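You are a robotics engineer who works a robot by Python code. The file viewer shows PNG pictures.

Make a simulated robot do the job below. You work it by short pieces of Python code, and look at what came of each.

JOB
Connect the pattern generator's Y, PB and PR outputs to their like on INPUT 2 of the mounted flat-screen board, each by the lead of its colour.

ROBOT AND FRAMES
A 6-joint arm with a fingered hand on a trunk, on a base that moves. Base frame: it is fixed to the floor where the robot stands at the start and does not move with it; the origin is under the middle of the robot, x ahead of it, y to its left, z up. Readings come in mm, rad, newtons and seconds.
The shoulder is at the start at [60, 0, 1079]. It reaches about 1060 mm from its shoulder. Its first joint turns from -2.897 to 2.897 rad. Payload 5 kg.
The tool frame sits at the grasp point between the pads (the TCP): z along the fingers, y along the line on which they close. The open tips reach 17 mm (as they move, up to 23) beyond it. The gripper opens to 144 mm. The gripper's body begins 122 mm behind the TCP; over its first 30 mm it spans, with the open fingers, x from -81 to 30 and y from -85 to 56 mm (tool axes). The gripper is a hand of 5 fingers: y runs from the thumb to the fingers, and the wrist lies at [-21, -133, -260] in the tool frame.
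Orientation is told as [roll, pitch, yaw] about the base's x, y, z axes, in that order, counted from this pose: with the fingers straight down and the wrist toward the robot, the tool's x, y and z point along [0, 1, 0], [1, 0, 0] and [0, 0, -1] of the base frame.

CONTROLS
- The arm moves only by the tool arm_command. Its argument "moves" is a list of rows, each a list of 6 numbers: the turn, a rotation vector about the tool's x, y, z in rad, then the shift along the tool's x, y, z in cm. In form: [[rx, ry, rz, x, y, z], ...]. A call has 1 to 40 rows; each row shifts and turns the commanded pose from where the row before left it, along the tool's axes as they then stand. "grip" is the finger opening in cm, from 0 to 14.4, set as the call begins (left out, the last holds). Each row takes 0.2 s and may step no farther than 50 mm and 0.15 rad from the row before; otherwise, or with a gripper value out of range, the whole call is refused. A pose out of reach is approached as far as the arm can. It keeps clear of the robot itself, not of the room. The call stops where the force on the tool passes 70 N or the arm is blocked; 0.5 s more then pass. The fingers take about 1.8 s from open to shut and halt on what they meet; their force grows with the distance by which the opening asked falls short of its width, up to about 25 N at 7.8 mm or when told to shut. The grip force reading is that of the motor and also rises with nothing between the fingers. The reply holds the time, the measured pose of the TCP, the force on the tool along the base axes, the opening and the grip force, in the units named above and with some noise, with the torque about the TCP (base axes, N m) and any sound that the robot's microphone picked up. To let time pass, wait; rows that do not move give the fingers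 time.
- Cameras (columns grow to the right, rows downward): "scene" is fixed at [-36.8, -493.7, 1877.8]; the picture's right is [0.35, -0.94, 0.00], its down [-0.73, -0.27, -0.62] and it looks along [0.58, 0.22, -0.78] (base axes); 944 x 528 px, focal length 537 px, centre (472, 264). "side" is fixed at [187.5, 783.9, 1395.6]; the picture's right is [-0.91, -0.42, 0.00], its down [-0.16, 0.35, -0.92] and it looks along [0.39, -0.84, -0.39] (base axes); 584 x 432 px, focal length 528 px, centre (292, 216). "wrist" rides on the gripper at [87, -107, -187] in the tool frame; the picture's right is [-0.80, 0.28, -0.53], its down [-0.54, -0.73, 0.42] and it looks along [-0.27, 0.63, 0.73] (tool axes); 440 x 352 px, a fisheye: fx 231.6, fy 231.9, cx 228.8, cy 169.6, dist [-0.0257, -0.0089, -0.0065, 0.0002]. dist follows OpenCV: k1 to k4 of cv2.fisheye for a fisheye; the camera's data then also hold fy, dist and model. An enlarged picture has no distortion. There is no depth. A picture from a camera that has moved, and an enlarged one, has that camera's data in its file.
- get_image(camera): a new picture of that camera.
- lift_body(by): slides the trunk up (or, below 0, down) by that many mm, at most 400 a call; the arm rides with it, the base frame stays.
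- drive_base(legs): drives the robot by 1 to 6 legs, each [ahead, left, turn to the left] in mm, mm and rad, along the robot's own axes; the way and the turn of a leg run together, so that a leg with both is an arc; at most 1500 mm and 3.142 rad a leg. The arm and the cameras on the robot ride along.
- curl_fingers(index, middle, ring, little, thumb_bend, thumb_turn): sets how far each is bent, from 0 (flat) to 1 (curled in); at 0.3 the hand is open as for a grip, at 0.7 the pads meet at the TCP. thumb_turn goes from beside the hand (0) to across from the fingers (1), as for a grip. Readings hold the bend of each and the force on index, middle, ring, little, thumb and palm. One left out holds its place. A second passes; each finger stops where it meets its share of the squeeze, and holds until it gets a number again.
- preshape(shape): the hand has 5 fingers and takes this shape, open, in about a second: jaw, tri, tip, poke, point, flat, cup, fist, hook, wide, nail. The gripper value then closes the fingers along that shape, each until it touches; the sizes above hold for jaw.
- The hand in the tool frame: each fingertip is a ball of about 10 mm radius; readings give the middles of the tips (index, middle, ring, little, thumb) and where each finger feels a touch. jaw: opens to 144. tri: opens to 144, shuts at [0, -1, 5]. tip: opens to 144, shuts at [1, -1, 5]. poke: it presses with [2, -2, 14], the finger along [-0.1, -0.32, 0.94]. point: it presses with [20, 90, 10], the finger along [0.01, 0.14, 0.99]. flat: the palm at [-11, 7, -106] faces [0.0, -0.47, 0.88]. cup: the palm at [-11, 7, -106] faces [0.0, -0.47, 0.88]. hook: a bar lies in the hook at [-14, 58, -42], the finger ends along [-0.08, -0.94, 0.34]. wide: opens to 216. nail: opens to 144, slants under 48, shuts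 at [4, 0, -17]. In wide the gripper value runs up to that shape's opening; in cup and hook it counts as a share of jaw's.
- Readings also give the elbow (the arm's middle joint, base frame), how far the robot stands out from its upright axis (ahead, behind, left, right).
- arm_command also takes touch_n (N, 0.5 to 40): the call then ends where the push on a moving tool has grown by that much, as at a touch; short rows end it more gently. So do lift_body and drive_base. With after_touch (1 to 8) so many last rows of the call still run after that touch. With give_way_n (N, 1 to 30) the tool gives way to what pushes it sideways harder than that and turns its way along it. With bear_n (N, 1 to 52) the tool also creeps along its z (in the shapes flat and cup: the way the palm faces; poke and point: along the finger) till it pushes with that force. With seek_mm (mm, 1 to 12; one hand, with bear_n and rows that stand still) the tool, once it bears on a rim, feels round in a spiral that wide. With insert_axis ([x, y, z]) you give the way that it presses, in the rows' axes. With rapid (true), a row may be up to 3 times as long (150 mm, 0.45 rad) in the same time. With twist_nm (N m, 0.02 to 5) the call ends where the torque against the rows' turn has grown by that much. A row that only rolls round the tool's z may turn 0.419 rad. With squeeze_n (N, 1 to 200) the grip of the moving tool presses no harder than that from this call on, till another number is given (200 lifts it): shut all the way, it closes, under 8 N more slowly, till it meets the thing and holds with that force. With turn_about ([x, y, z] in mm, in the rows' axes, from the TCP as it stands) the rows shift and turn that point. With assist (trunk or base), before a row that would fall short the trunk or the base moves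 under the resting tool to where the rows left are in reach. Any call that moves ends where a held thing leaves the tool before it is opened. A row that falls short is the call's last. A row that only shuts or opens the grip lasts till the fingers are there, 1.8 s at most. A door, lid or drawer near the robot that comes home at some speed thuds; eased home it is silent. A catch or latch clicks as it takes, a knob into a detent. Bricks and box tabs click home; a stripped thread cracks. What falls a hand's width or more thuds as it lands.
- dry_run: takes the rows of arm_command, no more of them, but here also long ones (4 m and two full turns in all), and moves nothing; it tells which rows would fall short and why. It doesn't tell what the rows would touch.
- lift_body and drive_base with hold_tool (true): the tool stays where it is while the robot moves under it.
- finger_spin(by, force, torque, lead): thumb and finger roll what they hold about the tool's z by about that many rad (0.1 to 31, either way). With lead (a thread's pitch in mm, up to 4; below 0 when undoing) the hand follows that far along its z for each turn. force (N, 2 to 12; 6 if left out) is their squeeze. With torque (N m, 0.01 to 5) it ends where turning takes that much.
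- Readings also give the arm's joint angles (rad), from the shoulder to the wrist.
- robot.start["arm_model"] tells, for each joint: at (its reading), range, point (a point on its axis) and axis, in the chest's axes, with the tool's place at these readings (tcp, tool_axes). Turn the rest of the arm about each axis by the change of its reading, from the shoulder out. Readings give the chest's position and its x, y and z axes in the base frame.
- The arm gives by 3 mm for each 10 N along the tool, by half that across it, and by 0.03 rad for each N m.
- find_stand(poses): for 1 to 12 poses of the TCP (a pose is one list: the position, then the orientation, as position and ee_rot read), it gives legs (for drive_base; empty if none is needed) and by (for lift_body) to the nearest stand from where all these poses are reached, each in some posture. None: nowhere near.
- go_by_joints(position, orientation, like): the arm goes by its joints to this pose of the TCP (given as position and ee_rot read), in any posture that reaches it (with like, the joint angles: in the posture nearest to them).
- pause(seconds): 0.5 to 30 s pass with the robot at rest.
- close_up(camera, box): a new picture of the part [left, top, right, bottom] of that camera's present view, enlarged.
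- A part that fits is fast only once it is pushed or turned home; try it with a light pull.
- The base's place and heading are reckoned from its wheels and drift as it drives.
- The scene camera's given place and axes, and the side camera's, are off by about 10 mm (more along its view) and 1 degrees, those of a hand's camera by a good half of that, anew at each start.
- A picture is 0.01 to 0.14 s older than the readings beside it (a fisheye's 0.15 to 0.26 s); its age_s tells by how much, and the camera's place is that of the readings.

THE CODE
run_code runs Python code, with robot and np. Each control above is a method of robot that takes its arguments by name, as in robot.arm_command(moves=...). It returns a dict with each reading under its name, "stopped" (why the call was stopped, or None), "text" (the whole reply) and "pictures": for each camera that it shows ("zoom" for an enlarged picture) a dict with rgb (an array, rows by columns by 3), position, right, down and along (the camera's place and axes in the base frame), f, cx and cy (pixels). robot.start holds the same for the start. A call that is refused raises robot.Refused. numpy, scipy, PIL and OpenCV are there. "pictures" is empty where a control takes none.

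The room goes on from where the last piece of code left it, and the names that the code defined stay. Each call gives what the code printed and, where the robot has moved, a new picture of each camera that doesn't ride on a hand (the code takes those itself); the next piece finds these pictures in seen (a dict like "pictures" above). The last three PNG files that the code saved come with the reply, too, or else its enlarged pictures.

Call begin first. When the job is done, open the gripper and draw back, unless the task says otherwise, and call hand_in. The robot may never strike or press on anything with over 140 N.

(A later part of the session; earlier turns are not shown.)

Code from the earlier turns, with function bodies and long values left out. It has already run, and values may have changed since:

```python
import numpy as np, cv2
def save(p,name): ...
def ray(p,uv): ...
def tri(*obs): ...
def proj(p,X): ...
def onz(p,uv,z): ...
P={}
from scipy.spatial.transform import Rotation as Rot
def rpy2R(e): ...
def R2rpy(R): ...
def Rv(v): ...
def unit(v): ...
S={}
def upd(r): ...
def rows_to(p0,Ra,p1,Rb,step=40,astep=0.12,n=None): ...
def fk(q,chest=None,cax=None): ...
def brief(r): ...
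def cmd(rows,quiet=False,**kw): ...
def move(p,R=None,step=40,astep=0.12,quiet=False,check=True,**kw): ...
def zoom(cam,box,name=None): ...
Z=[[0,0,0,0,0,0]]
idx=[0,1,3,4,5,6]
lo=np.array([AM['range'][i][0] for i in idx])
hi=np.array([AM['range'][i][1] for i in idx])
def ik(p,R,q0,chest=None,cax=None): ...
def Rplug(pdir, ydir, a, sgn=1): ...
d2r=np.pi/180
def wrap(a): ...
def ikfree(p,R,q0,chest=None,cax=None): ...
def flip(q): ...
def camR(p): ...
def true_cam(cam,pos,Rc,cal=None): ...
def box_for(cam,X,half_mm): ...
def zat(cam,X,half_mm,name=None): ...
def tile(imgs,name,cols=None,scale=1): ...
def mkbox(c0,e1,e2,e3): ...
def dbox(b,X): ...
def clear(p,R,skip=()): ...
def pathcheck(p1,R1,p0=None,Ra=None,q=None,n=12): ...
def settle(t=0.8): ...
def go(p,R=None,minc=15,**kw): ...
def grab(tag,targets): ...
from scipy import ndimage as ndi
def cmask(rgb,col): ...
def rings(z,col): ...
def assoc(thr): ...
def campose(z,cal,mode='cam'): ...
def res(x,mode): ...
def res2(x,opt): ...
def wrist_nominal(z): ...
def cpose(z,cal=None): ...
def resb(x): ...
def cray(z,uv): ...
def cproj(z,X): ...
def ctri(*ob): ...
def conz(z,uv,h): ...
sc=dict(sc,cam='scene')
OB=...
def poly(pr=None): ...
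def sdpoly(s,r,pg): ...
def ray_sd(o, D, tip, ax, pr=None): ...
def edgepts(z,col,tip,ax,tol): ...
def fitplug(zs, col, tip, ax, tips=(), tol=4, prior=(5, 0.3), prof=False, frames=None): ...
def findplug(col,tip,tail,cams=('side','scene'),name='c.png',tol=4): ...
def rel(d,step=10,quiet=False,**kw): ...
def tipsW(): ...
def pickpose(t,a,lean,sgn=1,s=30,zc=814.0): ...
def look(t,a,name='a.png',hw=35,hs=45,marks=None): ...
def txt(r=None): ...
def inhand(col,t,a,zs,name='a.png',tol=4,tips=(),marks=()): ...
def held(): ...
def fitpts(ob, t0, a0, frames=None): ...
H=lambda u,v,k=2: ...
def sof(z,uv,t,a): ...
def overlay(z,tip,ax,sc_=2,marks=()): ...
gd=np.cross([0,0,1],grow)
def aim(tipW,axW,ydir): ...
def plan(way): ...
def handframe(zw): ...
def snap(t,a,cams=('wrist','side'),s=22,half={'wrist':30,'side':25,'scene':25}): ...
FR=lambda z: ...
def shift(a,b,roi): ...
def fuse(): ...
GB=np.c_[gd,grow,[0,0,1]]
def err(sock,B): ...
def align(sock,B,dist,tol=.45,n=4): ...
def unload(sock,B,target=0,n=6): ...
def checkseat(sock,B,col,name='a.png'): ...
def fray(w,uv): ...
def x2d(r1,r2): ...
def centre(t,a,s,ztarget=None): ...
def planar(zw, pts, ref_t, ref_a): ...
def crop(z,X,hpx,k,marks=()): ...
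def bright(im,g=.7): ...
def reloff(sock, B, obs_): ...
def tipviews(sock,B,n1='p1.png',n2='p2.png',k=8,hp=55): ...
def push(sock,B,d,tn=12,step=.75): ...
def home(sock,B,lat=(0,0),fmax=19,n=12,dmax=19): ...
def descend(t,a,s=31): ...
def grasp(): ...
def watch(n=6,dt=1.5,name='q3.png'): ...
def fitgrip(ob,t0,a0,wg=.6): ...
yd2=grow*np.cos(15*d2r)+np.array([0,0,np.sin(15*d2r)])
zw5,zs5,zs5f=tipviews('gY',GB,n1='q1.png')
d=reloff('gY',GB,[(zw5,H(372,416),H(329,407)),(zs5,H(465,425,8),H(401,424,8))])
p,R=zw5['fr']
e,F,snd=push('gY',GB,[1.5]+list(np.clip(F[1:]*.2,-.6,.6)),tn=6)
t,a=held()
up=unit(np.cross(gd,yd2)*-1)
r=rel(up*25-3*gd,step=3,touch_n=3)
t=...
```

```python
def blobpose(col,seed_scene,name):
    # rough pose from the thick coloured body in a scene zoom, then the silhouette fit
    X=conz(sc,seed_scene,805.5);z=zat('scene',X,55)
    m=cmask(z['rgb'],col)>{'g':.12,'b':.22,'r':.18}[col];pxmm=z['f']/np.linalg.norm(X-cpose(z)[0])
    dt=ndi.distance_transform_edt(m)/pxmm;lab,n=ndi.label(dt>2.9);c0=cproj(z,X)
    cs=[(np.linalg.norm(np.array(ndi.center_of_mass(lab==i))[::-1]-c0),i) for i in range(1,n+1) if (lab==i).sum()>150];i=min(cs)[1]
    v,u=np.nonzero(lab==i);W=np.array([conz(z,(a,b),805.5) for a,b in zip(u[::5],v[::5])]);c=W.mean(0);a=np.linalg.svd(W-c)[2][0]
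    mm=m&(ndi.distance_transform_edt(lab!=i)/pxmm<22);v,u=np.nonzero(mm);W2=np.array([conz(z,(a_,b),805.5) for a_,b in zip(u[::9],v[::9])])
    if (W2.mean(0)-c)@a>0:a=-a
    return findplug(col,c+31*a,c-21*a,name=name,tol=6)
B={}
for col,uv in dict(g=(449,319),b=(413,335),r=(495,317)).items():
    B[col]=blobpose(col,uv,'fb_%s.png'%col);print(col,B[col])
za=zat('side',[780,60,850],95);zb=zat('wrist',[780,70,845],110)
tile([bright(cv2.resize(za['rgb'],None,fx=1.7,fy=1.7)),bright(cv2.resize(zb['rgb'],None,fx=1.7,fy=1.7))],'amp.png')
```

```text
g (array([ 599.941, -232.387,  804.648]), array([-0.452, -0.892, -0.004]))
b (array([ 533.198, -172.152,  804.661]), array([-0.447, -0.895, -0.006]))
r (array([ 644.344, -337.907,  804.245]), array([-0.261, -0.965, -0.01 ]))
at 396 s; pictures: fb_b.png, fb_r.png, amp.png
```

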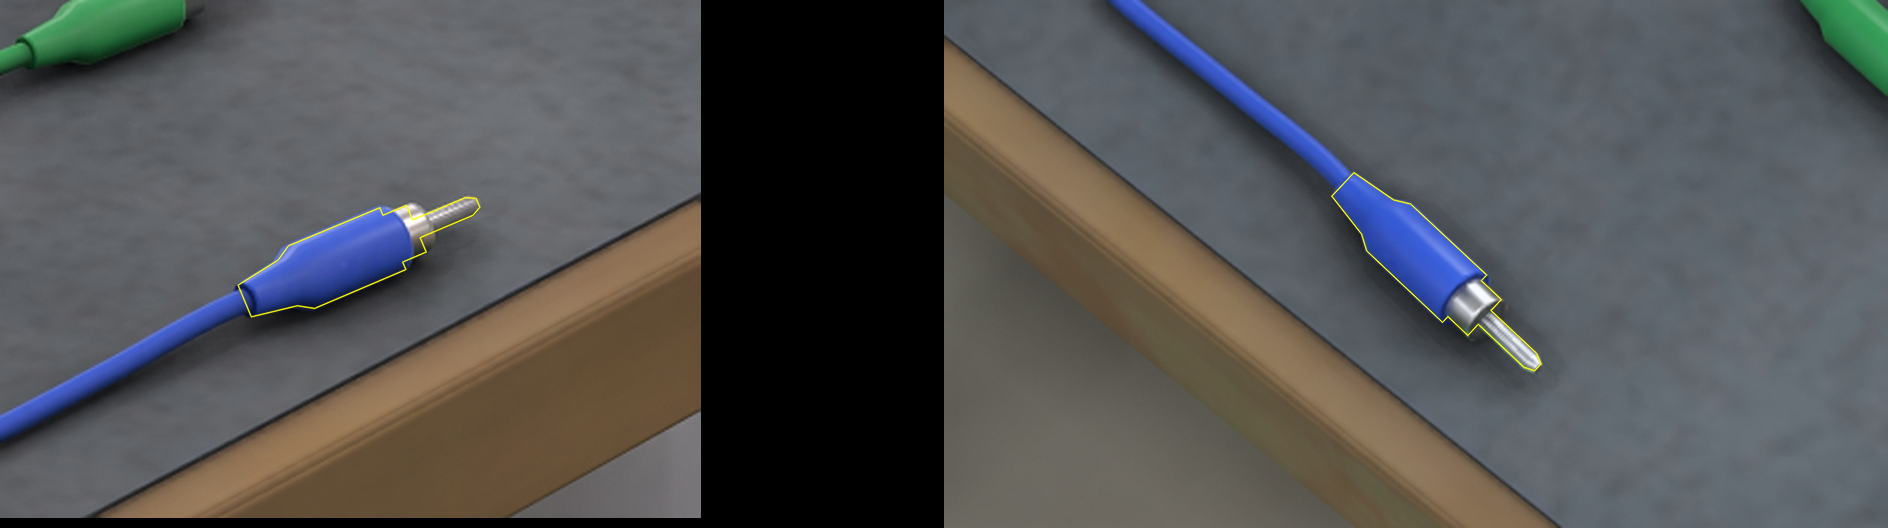

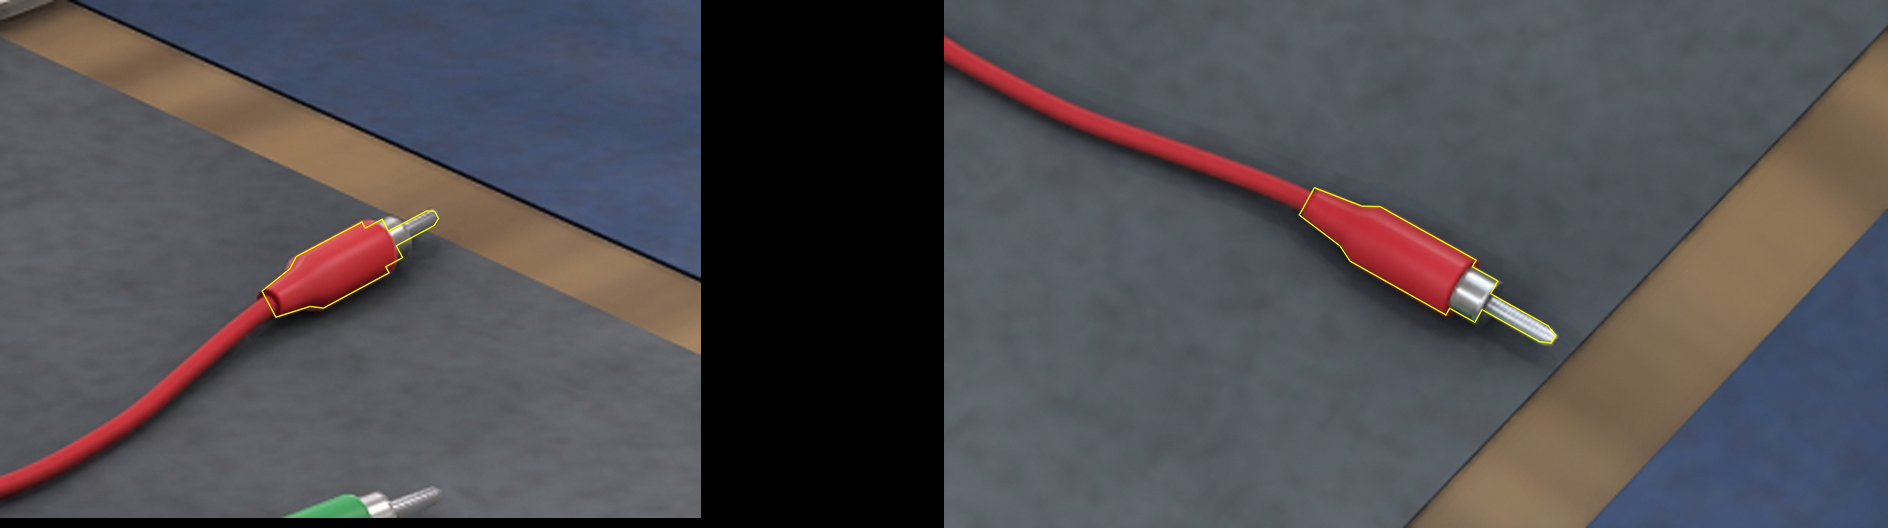

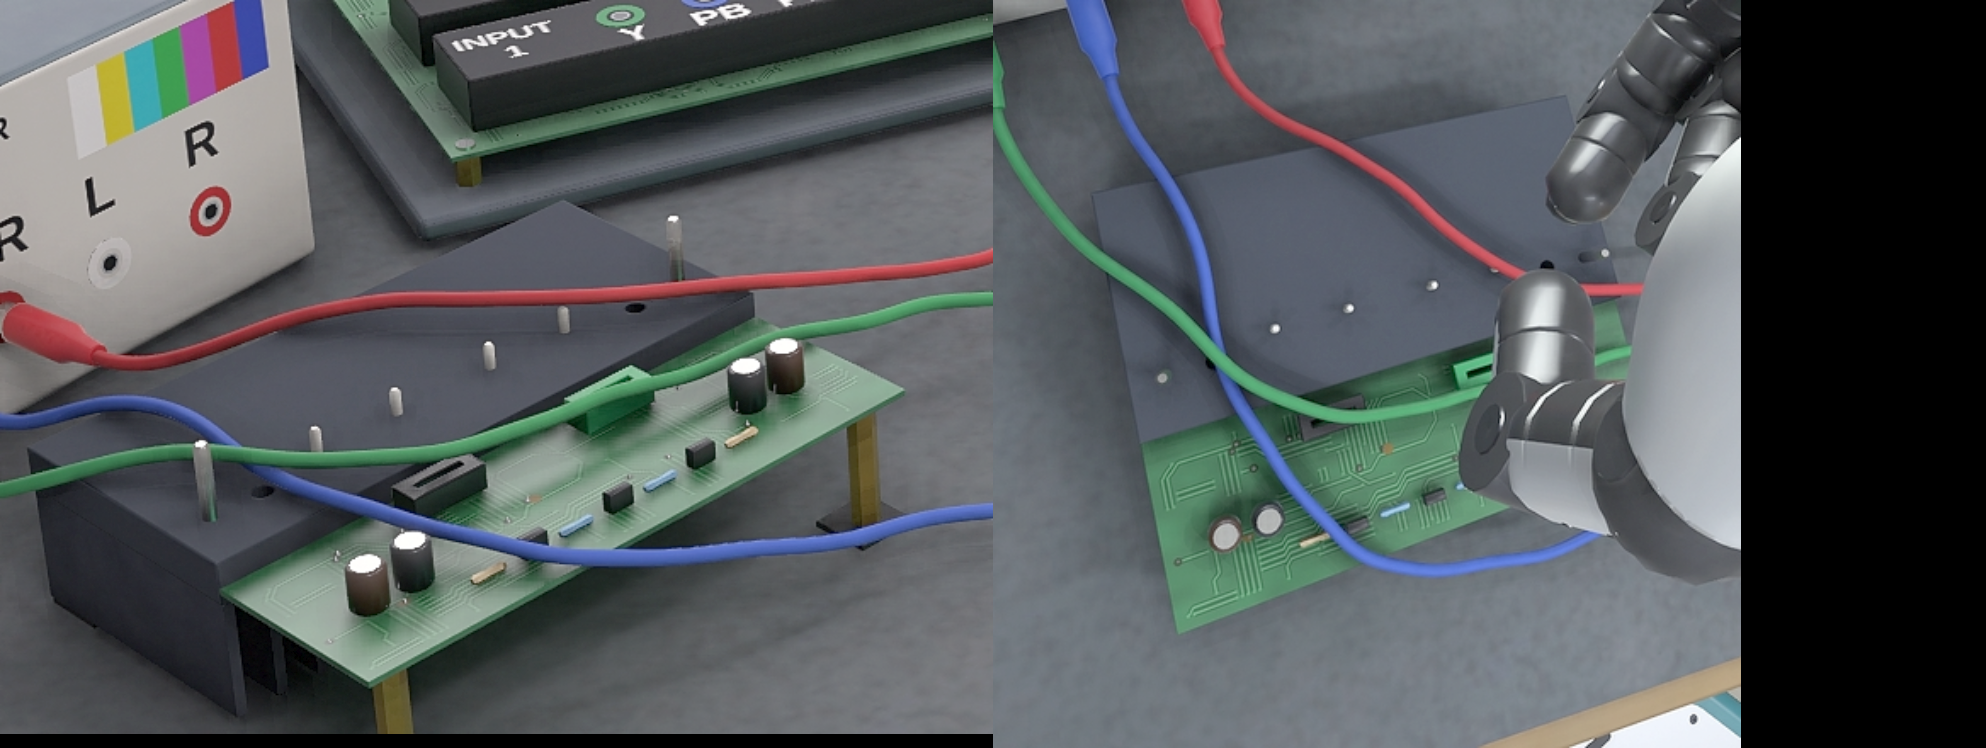

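```python
def allik(p,R,n=25,chest=None):
    rng=np.random.default_rng(0);out=[]
    for i in range(n):
        s0=np.array([.4,.6,0,1.7,rng.uniform(-3,3),rng.uniform(-2,2),rng.uniform(-3,3)])
        q,e=ikfree(np.array(p,float),R,s0,chest,None if chest is None else np.eye(3));q=wrap(q)
        if e<.5 and q[3]>0 and abs(q[0])<1.6 and not any(np.abs(q-o).max()<.05 for o in out): out.append(q)
    return [(np.round(q,2).tolist(),'ok' if ((q[idx]>lo)&(q[idx]<hi)).all() else 'LIMIT') for q in out]
for col in 'gbr':
    pp,pR=pickpose(*B[col],22*d2r,s=31);print(col,np.round(pp),R2rpy(pR),allik(pp,pR),clear(pp,pR)[:3])
at=unit([np.cos(21*d2r),0,np.sin(21*d2r)]);tt=np.array([4.5,-2,-8.5])+29*at
for ang in [-20,0,20,40]:
    u=np.array([-np.cos(ang*d2r),np.sin(ang*d2r),0]);ydir=np.cross(-u,[0,0,-1])
    for k in ['2Y','2PR']:
        p,R=aim(P[k]-[0,0,13.5],[0,0,-1],ydir);print(ang,k,np.round(p),allik(p,R,12),clear(p,R)[:4])
```

```text
g [ 613. -207.  797.] [0.384 0.    2.672] [([0.45, 1.05, 0.0, 1.09, -0.99, 2.07, 2.66], 'ok'), ([0.45, 1.05, 0.0, 1.09, -2.73, -2.07, 0.92], 'ok')] [(1.1, 'table', 'itip'), (81.2, 'board', 'tmcp'), (108.9, 'amp', 'lmcp')]
b [ 546. -146.  797.] [0.384 0.    2.678] [([0.41, 0.83, 0.0, 1.52, -0.83, 1.8, 2.88], 'ok'), ([0.41, 0.83, 0.0, 1.52, -2.85, -1.8, 0.87], 'ok')] [(1.1, 'table', 'itip'), (107.5, 'amp', 'palm2'), (126.4, 'pins', 'wr1')]
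r [ 652. -310.  797.] [0.384 0.    2.877] [([0.52, 1.3, 0.0, 0.63, -1.27, 2.24, 2.25], 'ok'), ([0.52, 1.3, 0.0, 0.63, -2.81, -2.24, 0.71], 'ok')] [(1.1, 'table', 'itip'), (55.4, 'board', 'tmcp'), (84.6, 'blocks', 'palm2')]
-20 2Y [ 932. -165.  857.] [] [(5.8, 'blocks', 'itip'), (12.4, 'poster', 'cam'), (16.8, 'board', 'itip'), (18.1, 'table', 'cam')]
-20 2PR [ 899. -211.  857.] [] [(5.8, 'blocks', 'itip'), (16.8, 'board', 'itip'), (17.7, 'poster', 'cam'), (18.1, 'table', 'cam')]
0 2Y [ 933. -168.  857.] [([0.69, 1.17, 0.0, 1.03, 1.02, 1.47, 2.36], 'ok'), ([0.69, 1.17, 0.0, 1.03, -1.27, -1.47, 0.07], 'ok')] [(5.8, 'blocks', 'itip'), (9.3, 'board', 'cam'), (18.1, 'table', 'cam'), (80.6, 'gen', 'ipip')]
0 2PR [ 901. -214.  857.] [([0.76, 1.19, 0.0, 0.99, 0.94, 1.56, 2.34], 'ok'), ([0.76, 1.19, 0.0, 0.99, -1.28, -1.56, 0.12], 'ok')] [(5.8, 'blocks', 'itip'), (16.8, 'board', 'itip'), (18.1, 'table', 'cam'), (76.6, 'poster', 'cam')]
20 2Y [ 933. -172.  857.] [([0.61, 0.97, 0.0, 1.43, -0.99, -1.1, -0.3], 'ok'), ([0.61, 0.97, 0.0, 1.43, 1.55, 1.1, 2.24], 'ok')] [(5.8, 'blocks', 'itip'), (16.8, 'board', 'itip'), (18.1, 'table', 'cam'), (60.2, 'gen', 'ipip')]
20 2PR [ 901. -217.  857.] [([0.7, 0.97, 0.0, 1.42, -1.05, -1.17, -0.26], 'ok'), ([0.7, 0.97, 0.0, 1.42, 1.45, 1.17, 2.24], 'ok')] [(5.8, 'blocks', 'itip'), (16.8, 'board', 'itip'), (18.1, 'table', 'cam'), (103.8, 'sink', 'imcp')]
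40 2Y [ 932. -175.  857.] [([0.48, 0.87, 0.0, 1.63, -0.47, -0.86, -0.71], 'ok'), ([0.48, 0.87, 0.0, 1.63, 2.22, 0.86, 1.98], 'ok')] [(5.8, 'blocks', 'itip'), (16.8, 'board', 'itip'), (18.1, 'table', 'cam'), (37.7, 'gen', 'imcp')]
40 2PR [ 900. -220.  857.] [([0.58, 0.86, 0.0, 1.65, -0.57, -0.92, -0.64], 'ok'), ([0.58, 0.86, 0.0, 1.65, 2.09, 0.92, 2.02], 'ok')] [(5.8, 'blocks', 'itip'), (16.8, 'board', 'itip'), (18.1, 'table', 'cam'), (90.8, 'sink', 'palm1')]
at 396 s; pictures: none, as the robot has not moved
```

```python
def armclear(q):
    p,R,J=fk(q);el=J[3];wr=J[5];sh=J[1];out=clear(p,R)
    for a_,b_,rad,n in [(el,wr,65,'fore'),(sh,el,80,'upper')]:
        X=a_+np.linspace(0,1,12)[:,None]*(b_-a_)
        for k,b in OB.items(): out.append((round(float(dbox(b,X).min()-rad),1),k,n))
    return min(out)
def poses_to_rows(ps):
    rows=[]
    for (p0,Ra),(p1,Rb) in zip(ps[:-1],ps[1:]): rows+=rows_to(p0,Ra,p1,Rb,45,.14)
    return rows
def jposes(q1,dq=.06,q0=None):
    q0=S['q'] if q0 is None else q0;n=max(2,int(np.ceil(np.abs(q1-q0).max()/dq)));qs=[q0+(q1-q0)*t for t in np.linspace(0,1,n+1)]
    return [fk(q)[:2] for q in qs],min(armclear(q) for q in qs)
def jgo(p,R,seed,dq=.06,minc=25,**kw):
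    q1,e=ikfree(np.array(p,float),R,np.array(seed,float));ps,c=jposes(q1,dq);print('q',np.round(q1,2),e,c)
    assert e<.5 and c[0]>=minc and ((q1[idx]>lo)&(q1[idx]<hi)).all()
    rows=poses_to_rows(ps)
    for i in range(0,len(rows),40):
        t=robot.dry_run(moves=rows[i:i+40])['text']
        if 'every row is in reach' not in t: print(t);raise Exception('reach')
        r=cmd(rows[i:i+40],quiet=True,**kw)
        if r['stopped']: print(r['text']);break
    settle();fuse();brief(S['r']);print('now q',S['q']);return r
BB=np.c_[[0,0,-1.],[1.,0,0],[0,-1.,0]];print(np.linalg.det(BB))
def Rh(yaw,lean=21): return rpy2R([lean*d2r,0,yaw*d2r])
pp,pR=pickpose(*B['g'],23*d2r,s=31)
q1,e=ikfree(pp+[0,0,110],pR,np.array([.45,1,0,1.1,-1,2.07,2.66]));print(np.round(q1,2),jposes(q1)[1])
pI,RI=aim(P['2Y']+[0,0,45],[0,0,-1],[0,1,0])
def slerp(Ra,Rb,t): return Ra@Rv(Rot.from_matrix(Ra.T@Rb).as_rotvec()*t)
RW=Rh(-180,25)
wayG=[(pp,pR),([635,-165,890],pR),([700,-100,1050],Rh(-195,25)),([765,-75,1130],slerp(RW,RI,.1)),([870,-110,1090],slerp(RW,RI,.35)),([915,-150,1000],slerp(RW,RI,.7)),(pI,RI)]
def plan2(way,q):
    p0,Ra=np.array(way[0][0],float),way[0][1]
    for p,R in way[1:]:
        c=pathcheck(np.array(p,float),R,p0,Ra,q);print(np.round(p),c,armclear(c[1]));p0,Ra,q=np.array(p,float),R,c[1]
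plan2(wayG,np.array([.45,1.05,0,1.09,-.99,2.07,2.66]))
```

```text
1.0
[ 0.44  0.9   0.    1.08 -1.17  2.32  2.47] (62.5, 'pins', 'itip')
[ 635 -165  890] ((1.1, 'table', 'itip'), array([ 0.38,  0.94,  0.  ,  1.06, -1.12,  2.32,  2.54]), 'min|q6|', 2.08, 'inlim', True, np.float64(0.0)) (92.2, 'table', 'itip')
[ 700 -100 1050] ((93.8, 'table', 'itip'), array([ 0.21,  0.84,  0.  ,  0.85, -1.94,  3.14,  1.68]), 'min|q6|', 2.32, 'inlim', False, np.float64(13.1)) (198.4, 'pins', 'lpip')
[ 765  -75 1130] ((197.7, 'wall', 'wr2'), array([ 0.17,  0.81,  0.  ,  0.66, -1.91,  3.14,  1.51]), 'min|q6|', 3.14, 'inlim', False, np.float64(37.2)) (241.7, 'wall', 'wr2')
[ 870 -110 1090] ((123.0, 'wall', 'wr2'), array([ 0.36,  1.08,  0.  ,  0.21, -1.8 ,  3.54,  1.35]), 'min|q6|', 2.99, 'inlim', False, np.float64(61.5)) (203.8, 'wall', 'wr2')
[ 915 -150 1000] ((123.0, 'wall', 'wr2'), array([ 0.58,  1.26,  0.  ,  0.21, -1.67,  4.2 ,  1.  ]), 'min|q6|', 3.54, 'inlim', False, np.float64(6.6)) (130.1, 'gen', 'idip')
[ 933. -168.  916.] ((53.3, 'board', 'cam'), array([ 0.69,  1.06,  0.  ,  1.07, -1.28,  4.8 ,  0.14]), 'min|q6|', 4.2, 'inlim', False, np.float64(0.0)) (58.3, 'board', 'cam')
at 396 s; pictures: none, as the robot has not moved
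```

```python
GAP=np.array([790,120,850.])
def simulate(way,q,anchor=GAP,verbose=True):
    p0,Ra=np.array(way[0][0],float),way[0][1]
    for p,R in way[1:]:
        p=np.array(p,float);c=pathcheck(p,R,p0,Ra,q);q=c[1];tail=p+R@(tt-52*at)
        print(np.round(p),c,'plug dir',np.round(R@at,2),'span',round(np.linalg.norm(tail-anchor)));p0,Ra=p,R
pp,pR=pickpose(*B['g'],23*d2r,s=31)
Rmid=lambda t:slerp(pR,RI,t)
wayG=[(pp,pR),([628,-180,850],pR),([660,-150,920],Rmid(.33)),([700,-120,980],Rmid(.66)),([750,-100,1020],Rmid(.9)),([860,-135,1010],RI),(pI,RI)]
simulate(wayG,np.array([.45,1.05,0,1.09,-.99,2.07,2.66]))
```

```text
[ 628. -180.  850.] ((1.1, 'table', 'itip'), array([ 0.4 ,  0.99,  0.  ,  1.08, -1.06,  2.21,  2.6 ]), 'min|q6|', 2.08, 'inlim', True, np.float64(0.0)) plug dir [-0.45 -0.89  0.03] span 319
[ 660. -150.  920.] ((53.8, 'table', 'itip'), array([ 0.57,  0.69,  0.  ,  1.28, -0.43,  1.92,  2.67]), 'min|q6|', 1.92, 'inlim', True, np.float64(0.0)) plug dir [-0.58 -0.68 -0.45] span 298
[ 700. -120.  980.] ((119.1, 'table', 'itip'), array([0.73, 0.48, 0.  , 1.56, 0.23, 1.66, 2.58]), 'min|q6|', 1.66, 'inlim', True, np.float64(0.0)) plug dir [-0.41 -0.35 -0.84] span 295
[ 750. -100. 1020.] ((161.3, 'amp', 'idip'), array([0.78, 0.43, 0.  , 1.76, 0.75, 1.55, 2.38]), 'min|q6|', 1.55, 'inlim', True, np.float64(0.0)) plug dir [-0.14 -0.09 -0.99] span 297
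[ 860. -135. 1010.] ((146.8, 'gen', 'itip'), array([0.72, 0.7 , 0.  , 1.47, 0.98, 1.51, 2.37]), 'min|q6|', 1.51, 'inlim', True, np.float64(0.0)) plug dir [-0.  0. -1.] span 321
[ 933. -168.  916.] ((53.3, 'board', 'cam'), array([0.69, 1.06, 0.  , 1.07, 1.  , 1.48, 2.43]), 'min|q6|', 1.48, 'inlim', True, np.float64(0.0)) plug dir [-0.  0. -1.] span 331
at 396 s; pictures: none, as the robot has not moved
```

```python
r=cmd(Z*3,grip=2.2,quiet=True)
go([770,20,990],S['R'],step=25)
pp,pR=pickpose(*B['g'],23*d2r,s=31)
jgo(pp+[0,0,90],pR,[.45,1,0,1.1,-1,2.2,2.6],dq=.05)
gt,ga=B['g'];look(gt,ga,name='q5.png',hw=60,hs=70);
```

```text
t 398.6 stop None p [769.8  19.1 990.3] rpy [ 0.101  0.3   -0.999] F [-0.3 -0.6 -0.1] T [ 0.01 -0.01 -0.02] gap 20.9 gf 0.0 ff [0.0, 0.0, 0.0, 0.0, 0.0, 0.0]
q [ 0.44  0.93  0.    1.09 -1.13  2.27  2.52] 2.3469019546013593e-13 (90.6, 'table', 'itip')
t 407.8 stop None p [ 612.7 -208.2  886.3] rpy [ 0.4   -0.001  2.677] F [-1.  -0.4  0.4] T [ 0.02  0.   -0.03] gap 20.9 gf 0.1 ff [0.1, 0.1, 0.1, 0.1, 0.0, 0.1]
now q [ 0.443  0.929  0.     1.086 -1.134  2.271  2.512]
at 408 s; pictures: scene, side, q5.png
```

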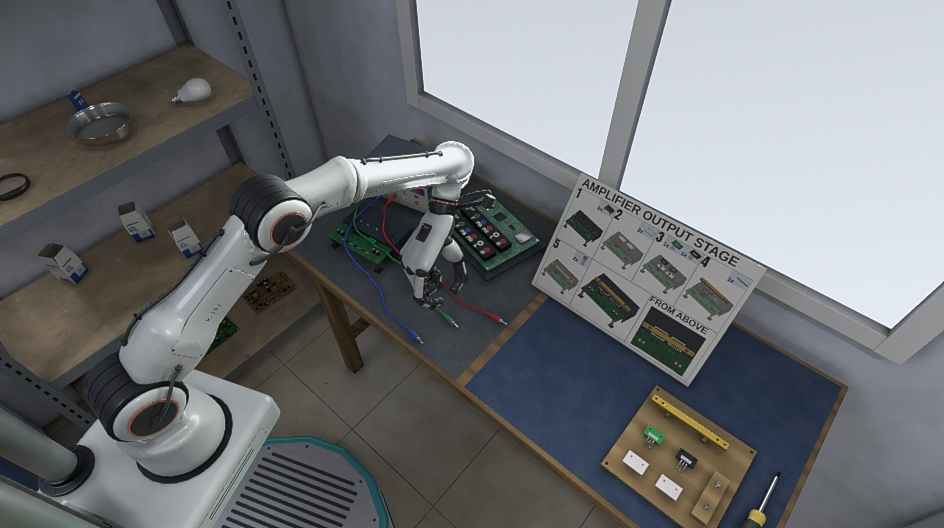

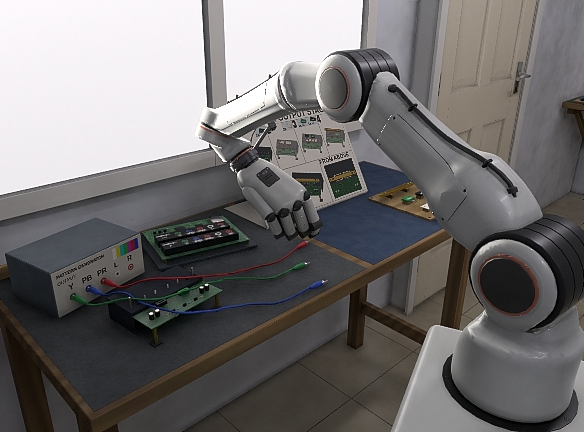

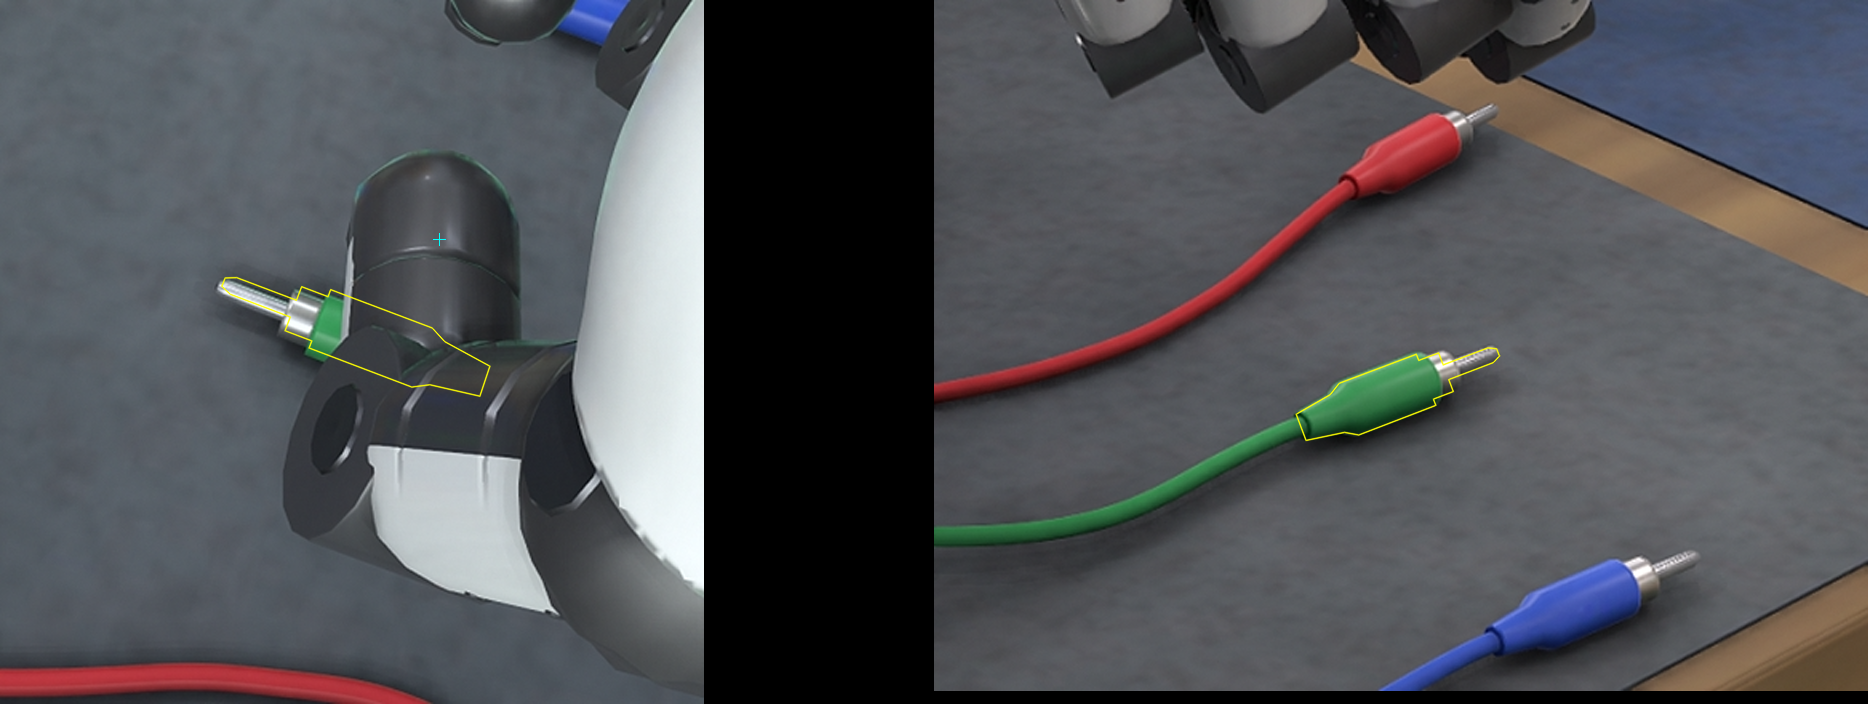

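```python
pp,pR=pickpose(gt,ga,23*d2r,s=33)
move(pp+[0,0,25],pR,step=12,quiet=True);settle(.5);fuse()
r=move(pp+[0,0,5],pR,step=4,touch_n=3);settle(.5);fuse()
descend(gt,ga,33)
zw=zat('wrist',gt-26*ga,35);zs=zat('side',gt-45*ga+[0,0,15],55);zc=zat('scene',gt-30*ga+[0,0,15],50)
tile([overlay(zw,gt,ga,1.6,marks=tipsW()),overlay(zs,gt,ga,1.6,marks=tipsW())],'q6.png');tile([overlay(zc,gt,ga,1.2,marks=tipsW())],'q7.png')
```

```text
t 411.5 stop None p [ 614.3 -205.8  802.7] rpy [ 0.403 -0.002  2.665] F [ 0.6 -1.2 -0.5] T [-0.03 -0.01  0.02] gap 20.9 gf 0.0 ff [0.0, 0.1, 0.0, 0.0, 0.0, 0.0]
centre err [0.841 0.995] ball z 819.9474792591233
centre err [-0.647 -1.046] ball z 819.66646171393
time_s: 418.1 | position: [612.4, -204.9, 795.3] | ee_rot: [0.401, -0.001, 2.665] | wrist_force: [0.4, -0.6, 1.8] | mean force: [0.24, -0.45, 0.91] | torque: [0.01, -0.03, -0.01] | finger_gap: 22.0 | grip_force: 0.0 | finger forces: [0.1, 0.0, 0.1, 0.0, 1.7, 0.1] | fingertips: [[4.4, 21.3, -16.1], [-11.7, -5.5, -66.1], [-35.4, -10.3, -79.1], [-51.4, -12.4, -88.4], [2.5, -22.7, -18.3]] | touch: [-, -, -, -, [-3.2, -14.3, -7.1]]
stopped in row 14: the force on the tool changed by as much as was asked; the commanded pose now lies on the row's line, as far along as the tool got [array([ 594.161, -193.4  ,  811.755]), array([ 634.473, -211.233,  812.922])]
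centre err [ 0.321 -0.778] ball z 812.3385725854386
at 418 s; pictures: scene, side, q6.png, q7.png
```

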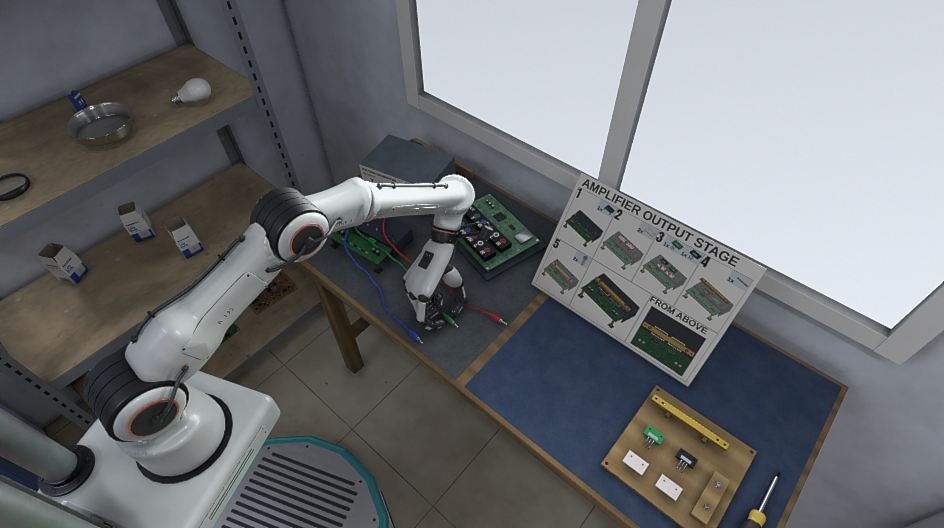

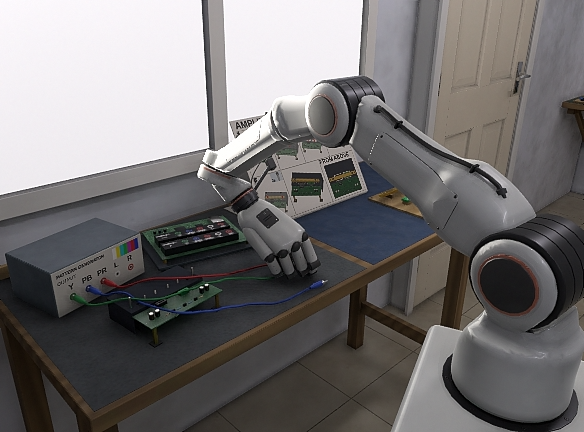

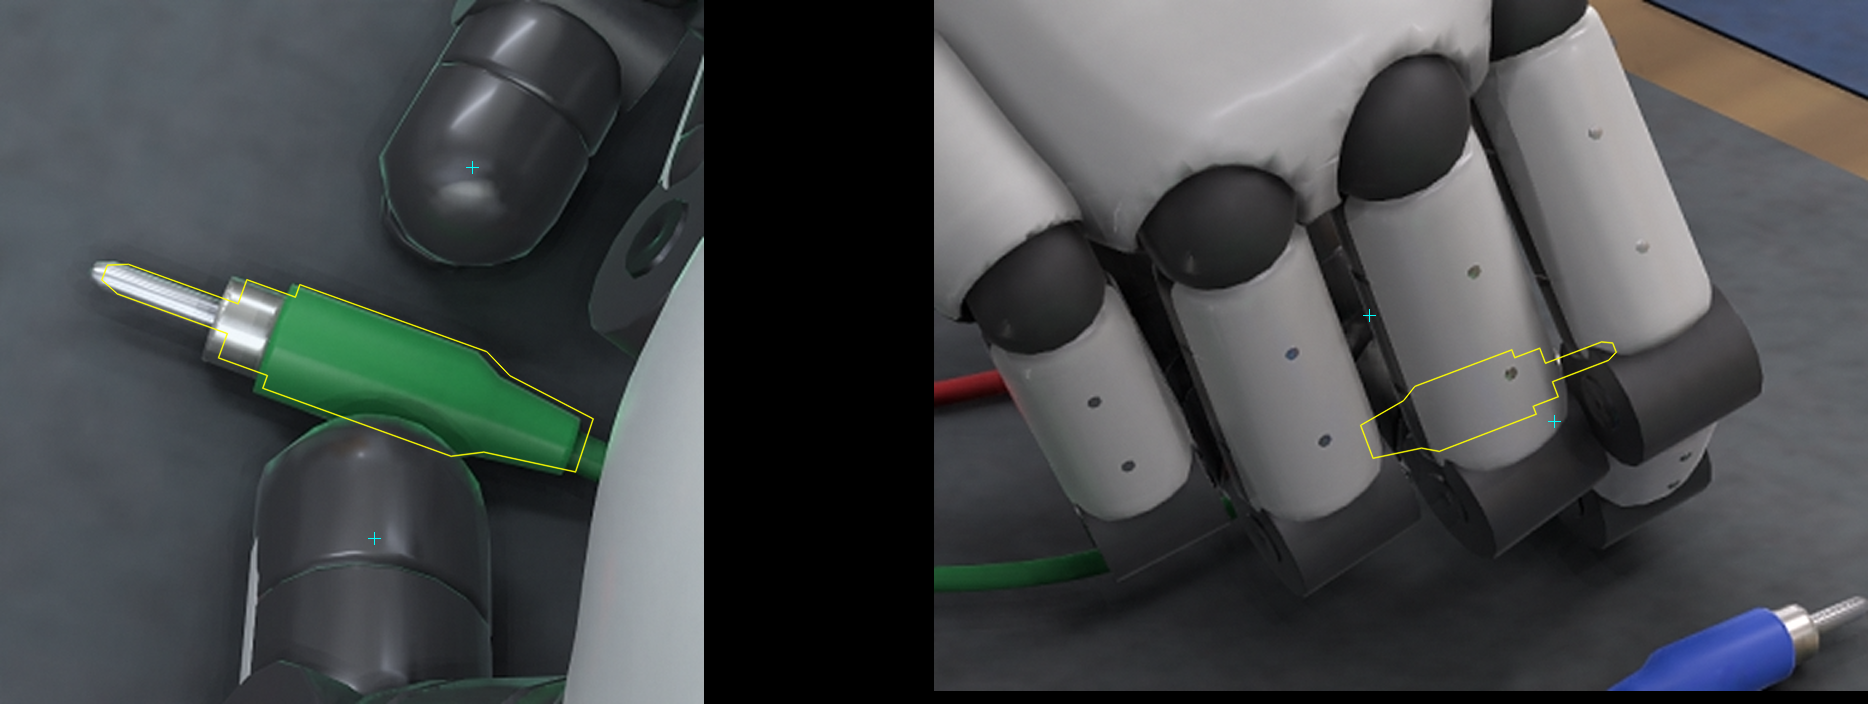

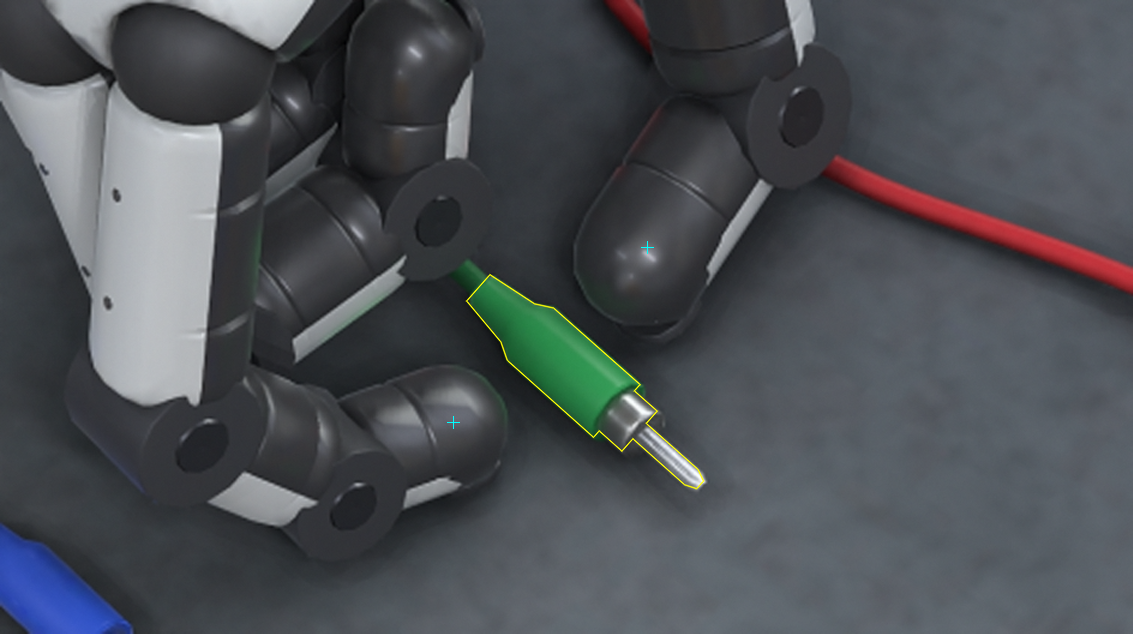

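```python
def grasp2(a,sq=12):
    r=cmd(Z*5,grip=0,squeeze_n=6,quiet=True);r=cmd(Z*4,quiet=True);txt()
    r=rel(np.array([0,0,24])-8*np.array([a[0],a[1],0]),step=4,quiet=True);txt()
    r=cmd(Z*8,grip=0,squeeze_n=sq,quiet=True);settle(2);fuse();txt()
grasp2(ga)
tt=np.array([33,-2,3.]);at=unit([.93,0,.36])
t,a=held();zw6,zc6=snap(t,a,cams=('wrist','scene'),s=26)
tile([bright(overlay(zw6,None,a,2))],'q1.png');zc6c=crop(zc6,t-26*a,220,2);zc6c['fr']=zw6['fr'];tile([bright(overlay(zc6c,None,a,2))],'q2.png')
print(cproj(zc6c,t)*2+.5,cproj(zc6c,t-52*a)*2+.5,cproj(zw6,t)*2+.5,cproj(zw6,t-52*a)*2+.5)
```

```text
time_s: 420.8 | position: [612.3, -204.8, 795.2] | ee_rot: [0.4, -0.002, 2.664] | wrist_force: [0.5, -0.3, 2.7] | mean force: [-0.03, -0.32, 2.25] | torque: [0.0, 0.01, -0.03] | finger_gap: 3.2 | grip_force: 4.7 | finger forces: [4.5, 0.0, 0.1, 0.1, 4.7, 0.0] | fingertips: [[4.8, 10.3, -14.2], [-12.6, -3.8, -78.5], [-36.3, -9.2, -89.0], [-51.6, -8.5, -96.5], [3.3, -14.8, -17.6]] | touch: [[4.8, 2.9, -13.2], -, -, -, [1.1, -8.1, -12.7]]
time_s: 422.5 | position: [616.2, -198.5, 819.5] | ee_rot: [0.4, -0.001, 2.667] | wrist_force: [-0.7, 0.1, 0.4] | torque: [-0.01, 0.0, -0.02] | finger_gap: 2.2 | grip_force: 3.4 | finger forces: [2.7, 0.0, 0.0, 0.1, 2.8, 0.1] | fingertips: [[4.8, 10.3, -14.2], [-11.7, -5.4, -76.9], [-35.8, -8.0, -87.3], [-52.0, -9.6, -95.2], [3.3, -14.8, -17.6]] | touch: [[2.8, 3.0, -11.6], -, -, -, [1.7, -7.5, -11.2]]
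time_s: 426.2 | position: [615.9, -198.6, 819.0] | ee_rot: [0.4, -0.001, 2.667] | wrist_force: [-0.2, -0.1, -0.6] | mean force: [-0.24, -0.02, -0.21] | torque: [-0.03, 0.0, 0.03] | finger_gap: 2.7 | grip_force: 5.4 | finger forces: [5.0, 0.0, 0.0, 0.0, 4.7, 0.0] | fingertips: [[5.1, 10.5, -15.6], [-12.1, -4.1, -81.0], [-35.4, -6.2, -91.2], [-51.8, -9.5, -98.1], [4.2, -14.9, -18.2]] | touch: [[2.7, 3.1, -11.4], -, -, -, [1.2, -6.3, -10.3]]
[641.818 613.548] [245.042 270.606] [ 80.42  315.147] [775.805 583.569]
at 426 s; pictures: scene, side, q1.png, q2.png
```

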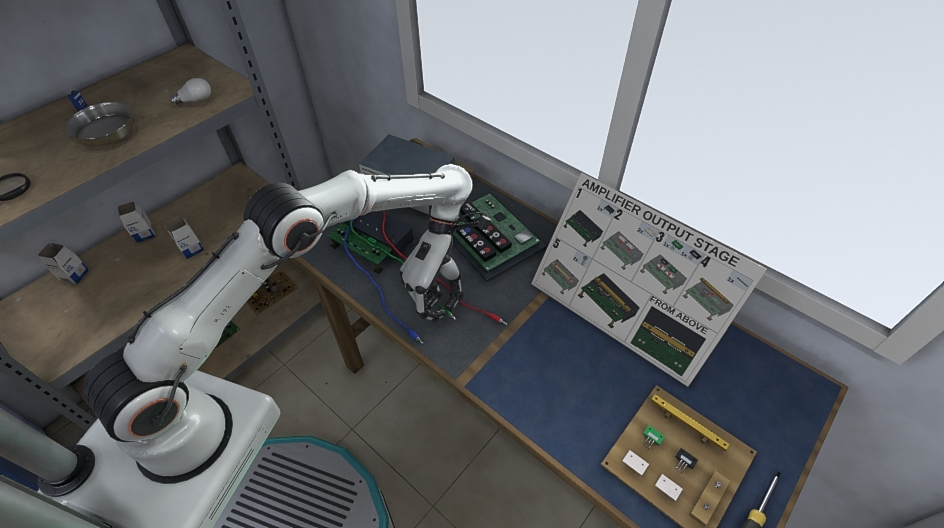

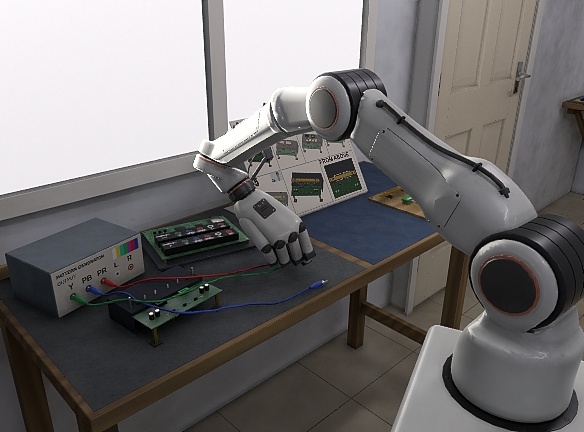

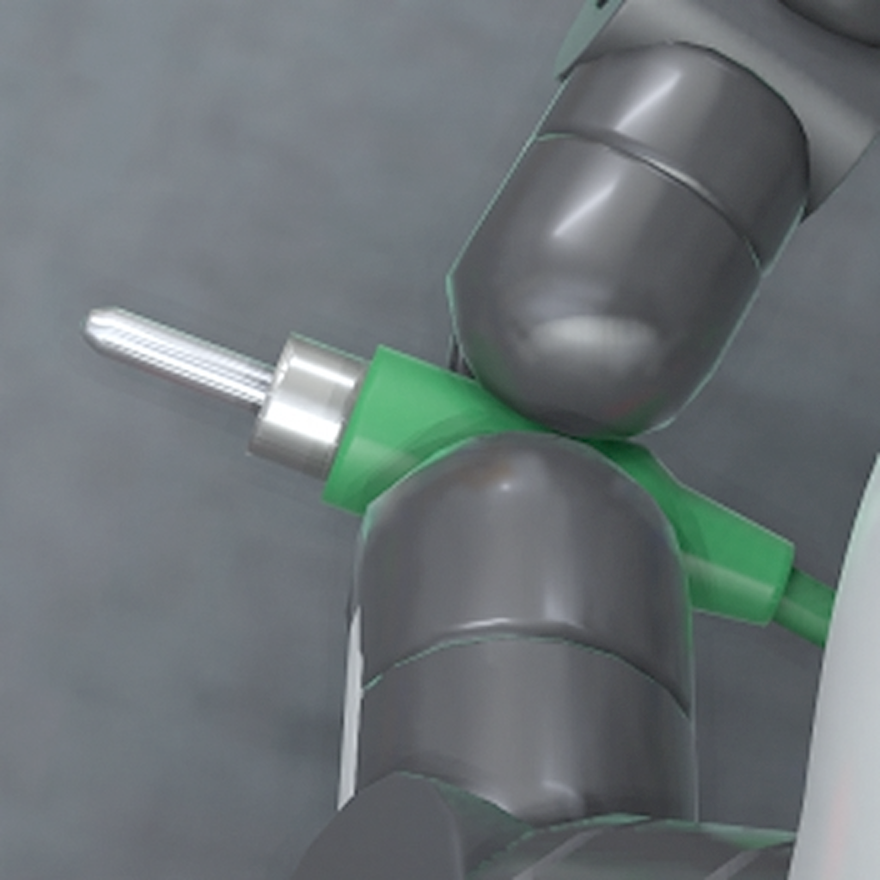

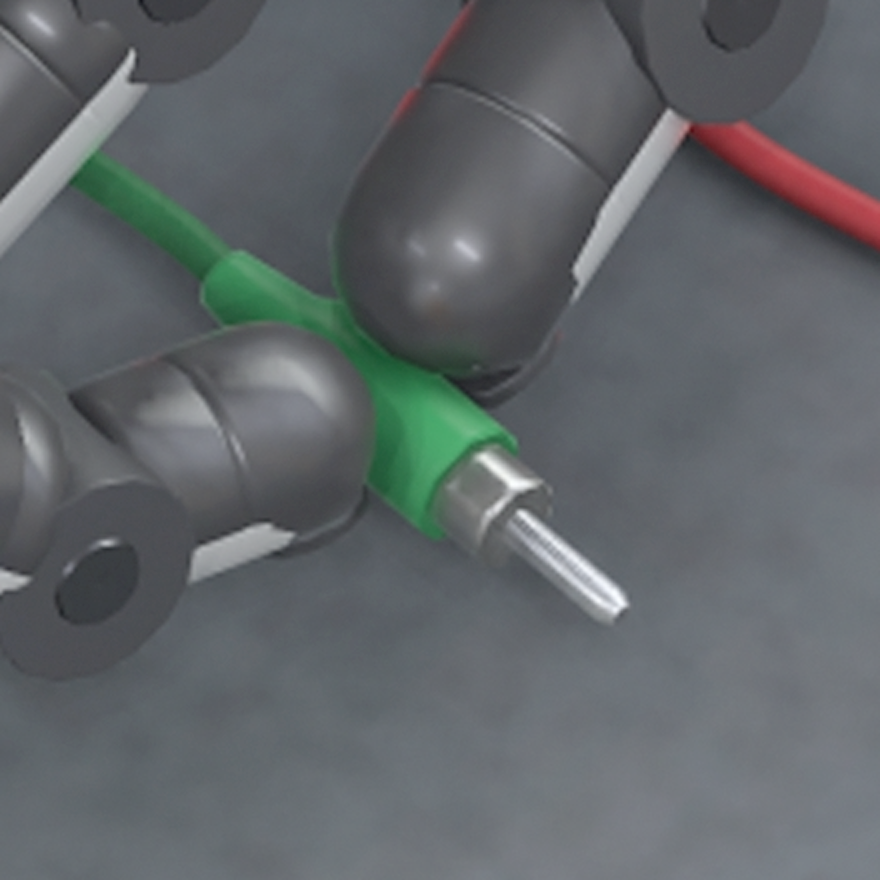

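```python
tt,at=fitpts([(zw6,H(85,324),0),(zw6,H(270,394),None),(zw6,H(781,584),52),(zc6c,H(621,615),0),(zc6c,H(516,522),None),(zc6c,H(222,277),52)],tt,at,FR);print(tt,at,tt-31*at,np.degrees(np.arcsin(at[2])))
bxw=box_for('wrist',held()[0]-26*held()[1],30)
r=cmd(Z*8,grip=0,squeeze_n=14,quiet=True);txt()
watch(6,1.5)
```

```text
fit rms 0.3
[31.615 -1.195  3.935] [ 0.933 -0.014  0.359] [ 2.685 -0.761 -7.195] 21.040953781618672
time_s: 427.9 | position: [615.9, -198.6, 819.0] | ee_rot: [0.4, -0.001, 2.667] | wrist_force: [-0.8, 0.1, 0.6] | mean force: [0.09, -0.22, -0.12] | torque: [0.02, 0.0, 0.0] | finger_gap: 2.7 | grip_force: 6.1 | finger forces: [4.9, 0.0, 0.1, 0.0, 4.8, 0.0] | fingertips: [[5.1, 10.5, -15.6], [-12.9, -3.0, -83.6], [-34.6, -6.3, -92.4], [-52.6, -8.7, -100.1], [4.2, -14.9, -18.2]] | touch: [[3.0, 3.3, -11.2], -, -, -, [0.7, -5.8, -10.3]]
429.4 [5.1, 10.5, -15.6] [4.2, -14.9, -18.2] 5.9 [5.0, 0.0, 0.1, 0.0, 4.7, 0.1] [[3.5, 3.6, -10.5], None, None, None, [1.8, -5.9, -9.5]]
430.9 [5.1, 10.5, -15.6] [4.2, -14.9, -18.2] 6.4 [4.8, 0.1, 0.0, 0.0, 4.9, 0.1] [[3.0, 3.4, -11.6], None, None, None, [0.8, -6.4, -10.0]]
432.4 [5.1, 10.5, -15.6] [4.2, -14.9, -18.2] 6.6 [4.9, 0.0, 0.0, 0.0, 4.7, 0.0] [[2.6, 3.4, -10.9], None, None, None, [0.3, -5.6, -10.2]]
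433.9 [5.1, 10.5, -15.6] [4.2, -14.9, -18.2] 6.4 [4.9, 0.0, 0.1, 0.0, 4.7, 0.0] [[2.9, 2.9, -10.7], None, None, None, [1.0, -6.2, -9.8]]
435.4 [5.1, 10.5, -15.6] [2.7, -14.5, -18.7] 6.4 [6.0, 0.1, 0.0, 0.0, 5.6, 0.0] [[1.8, 3.2, -11.1], None, None, None, [3.0, -5.7, -9.6]]
436.9 [5.1, 10.5, -15.6] [2.7, -14.5, -18.7] 6.5 [6.0, 0.0, 0.0, 0.1, 5.6, 0.1] [[2.7, 2.6, -11.4], None, None, None, [3.1, -5.7, -10.0]]
at 437 s; pictures: scene, side, q3.png
```

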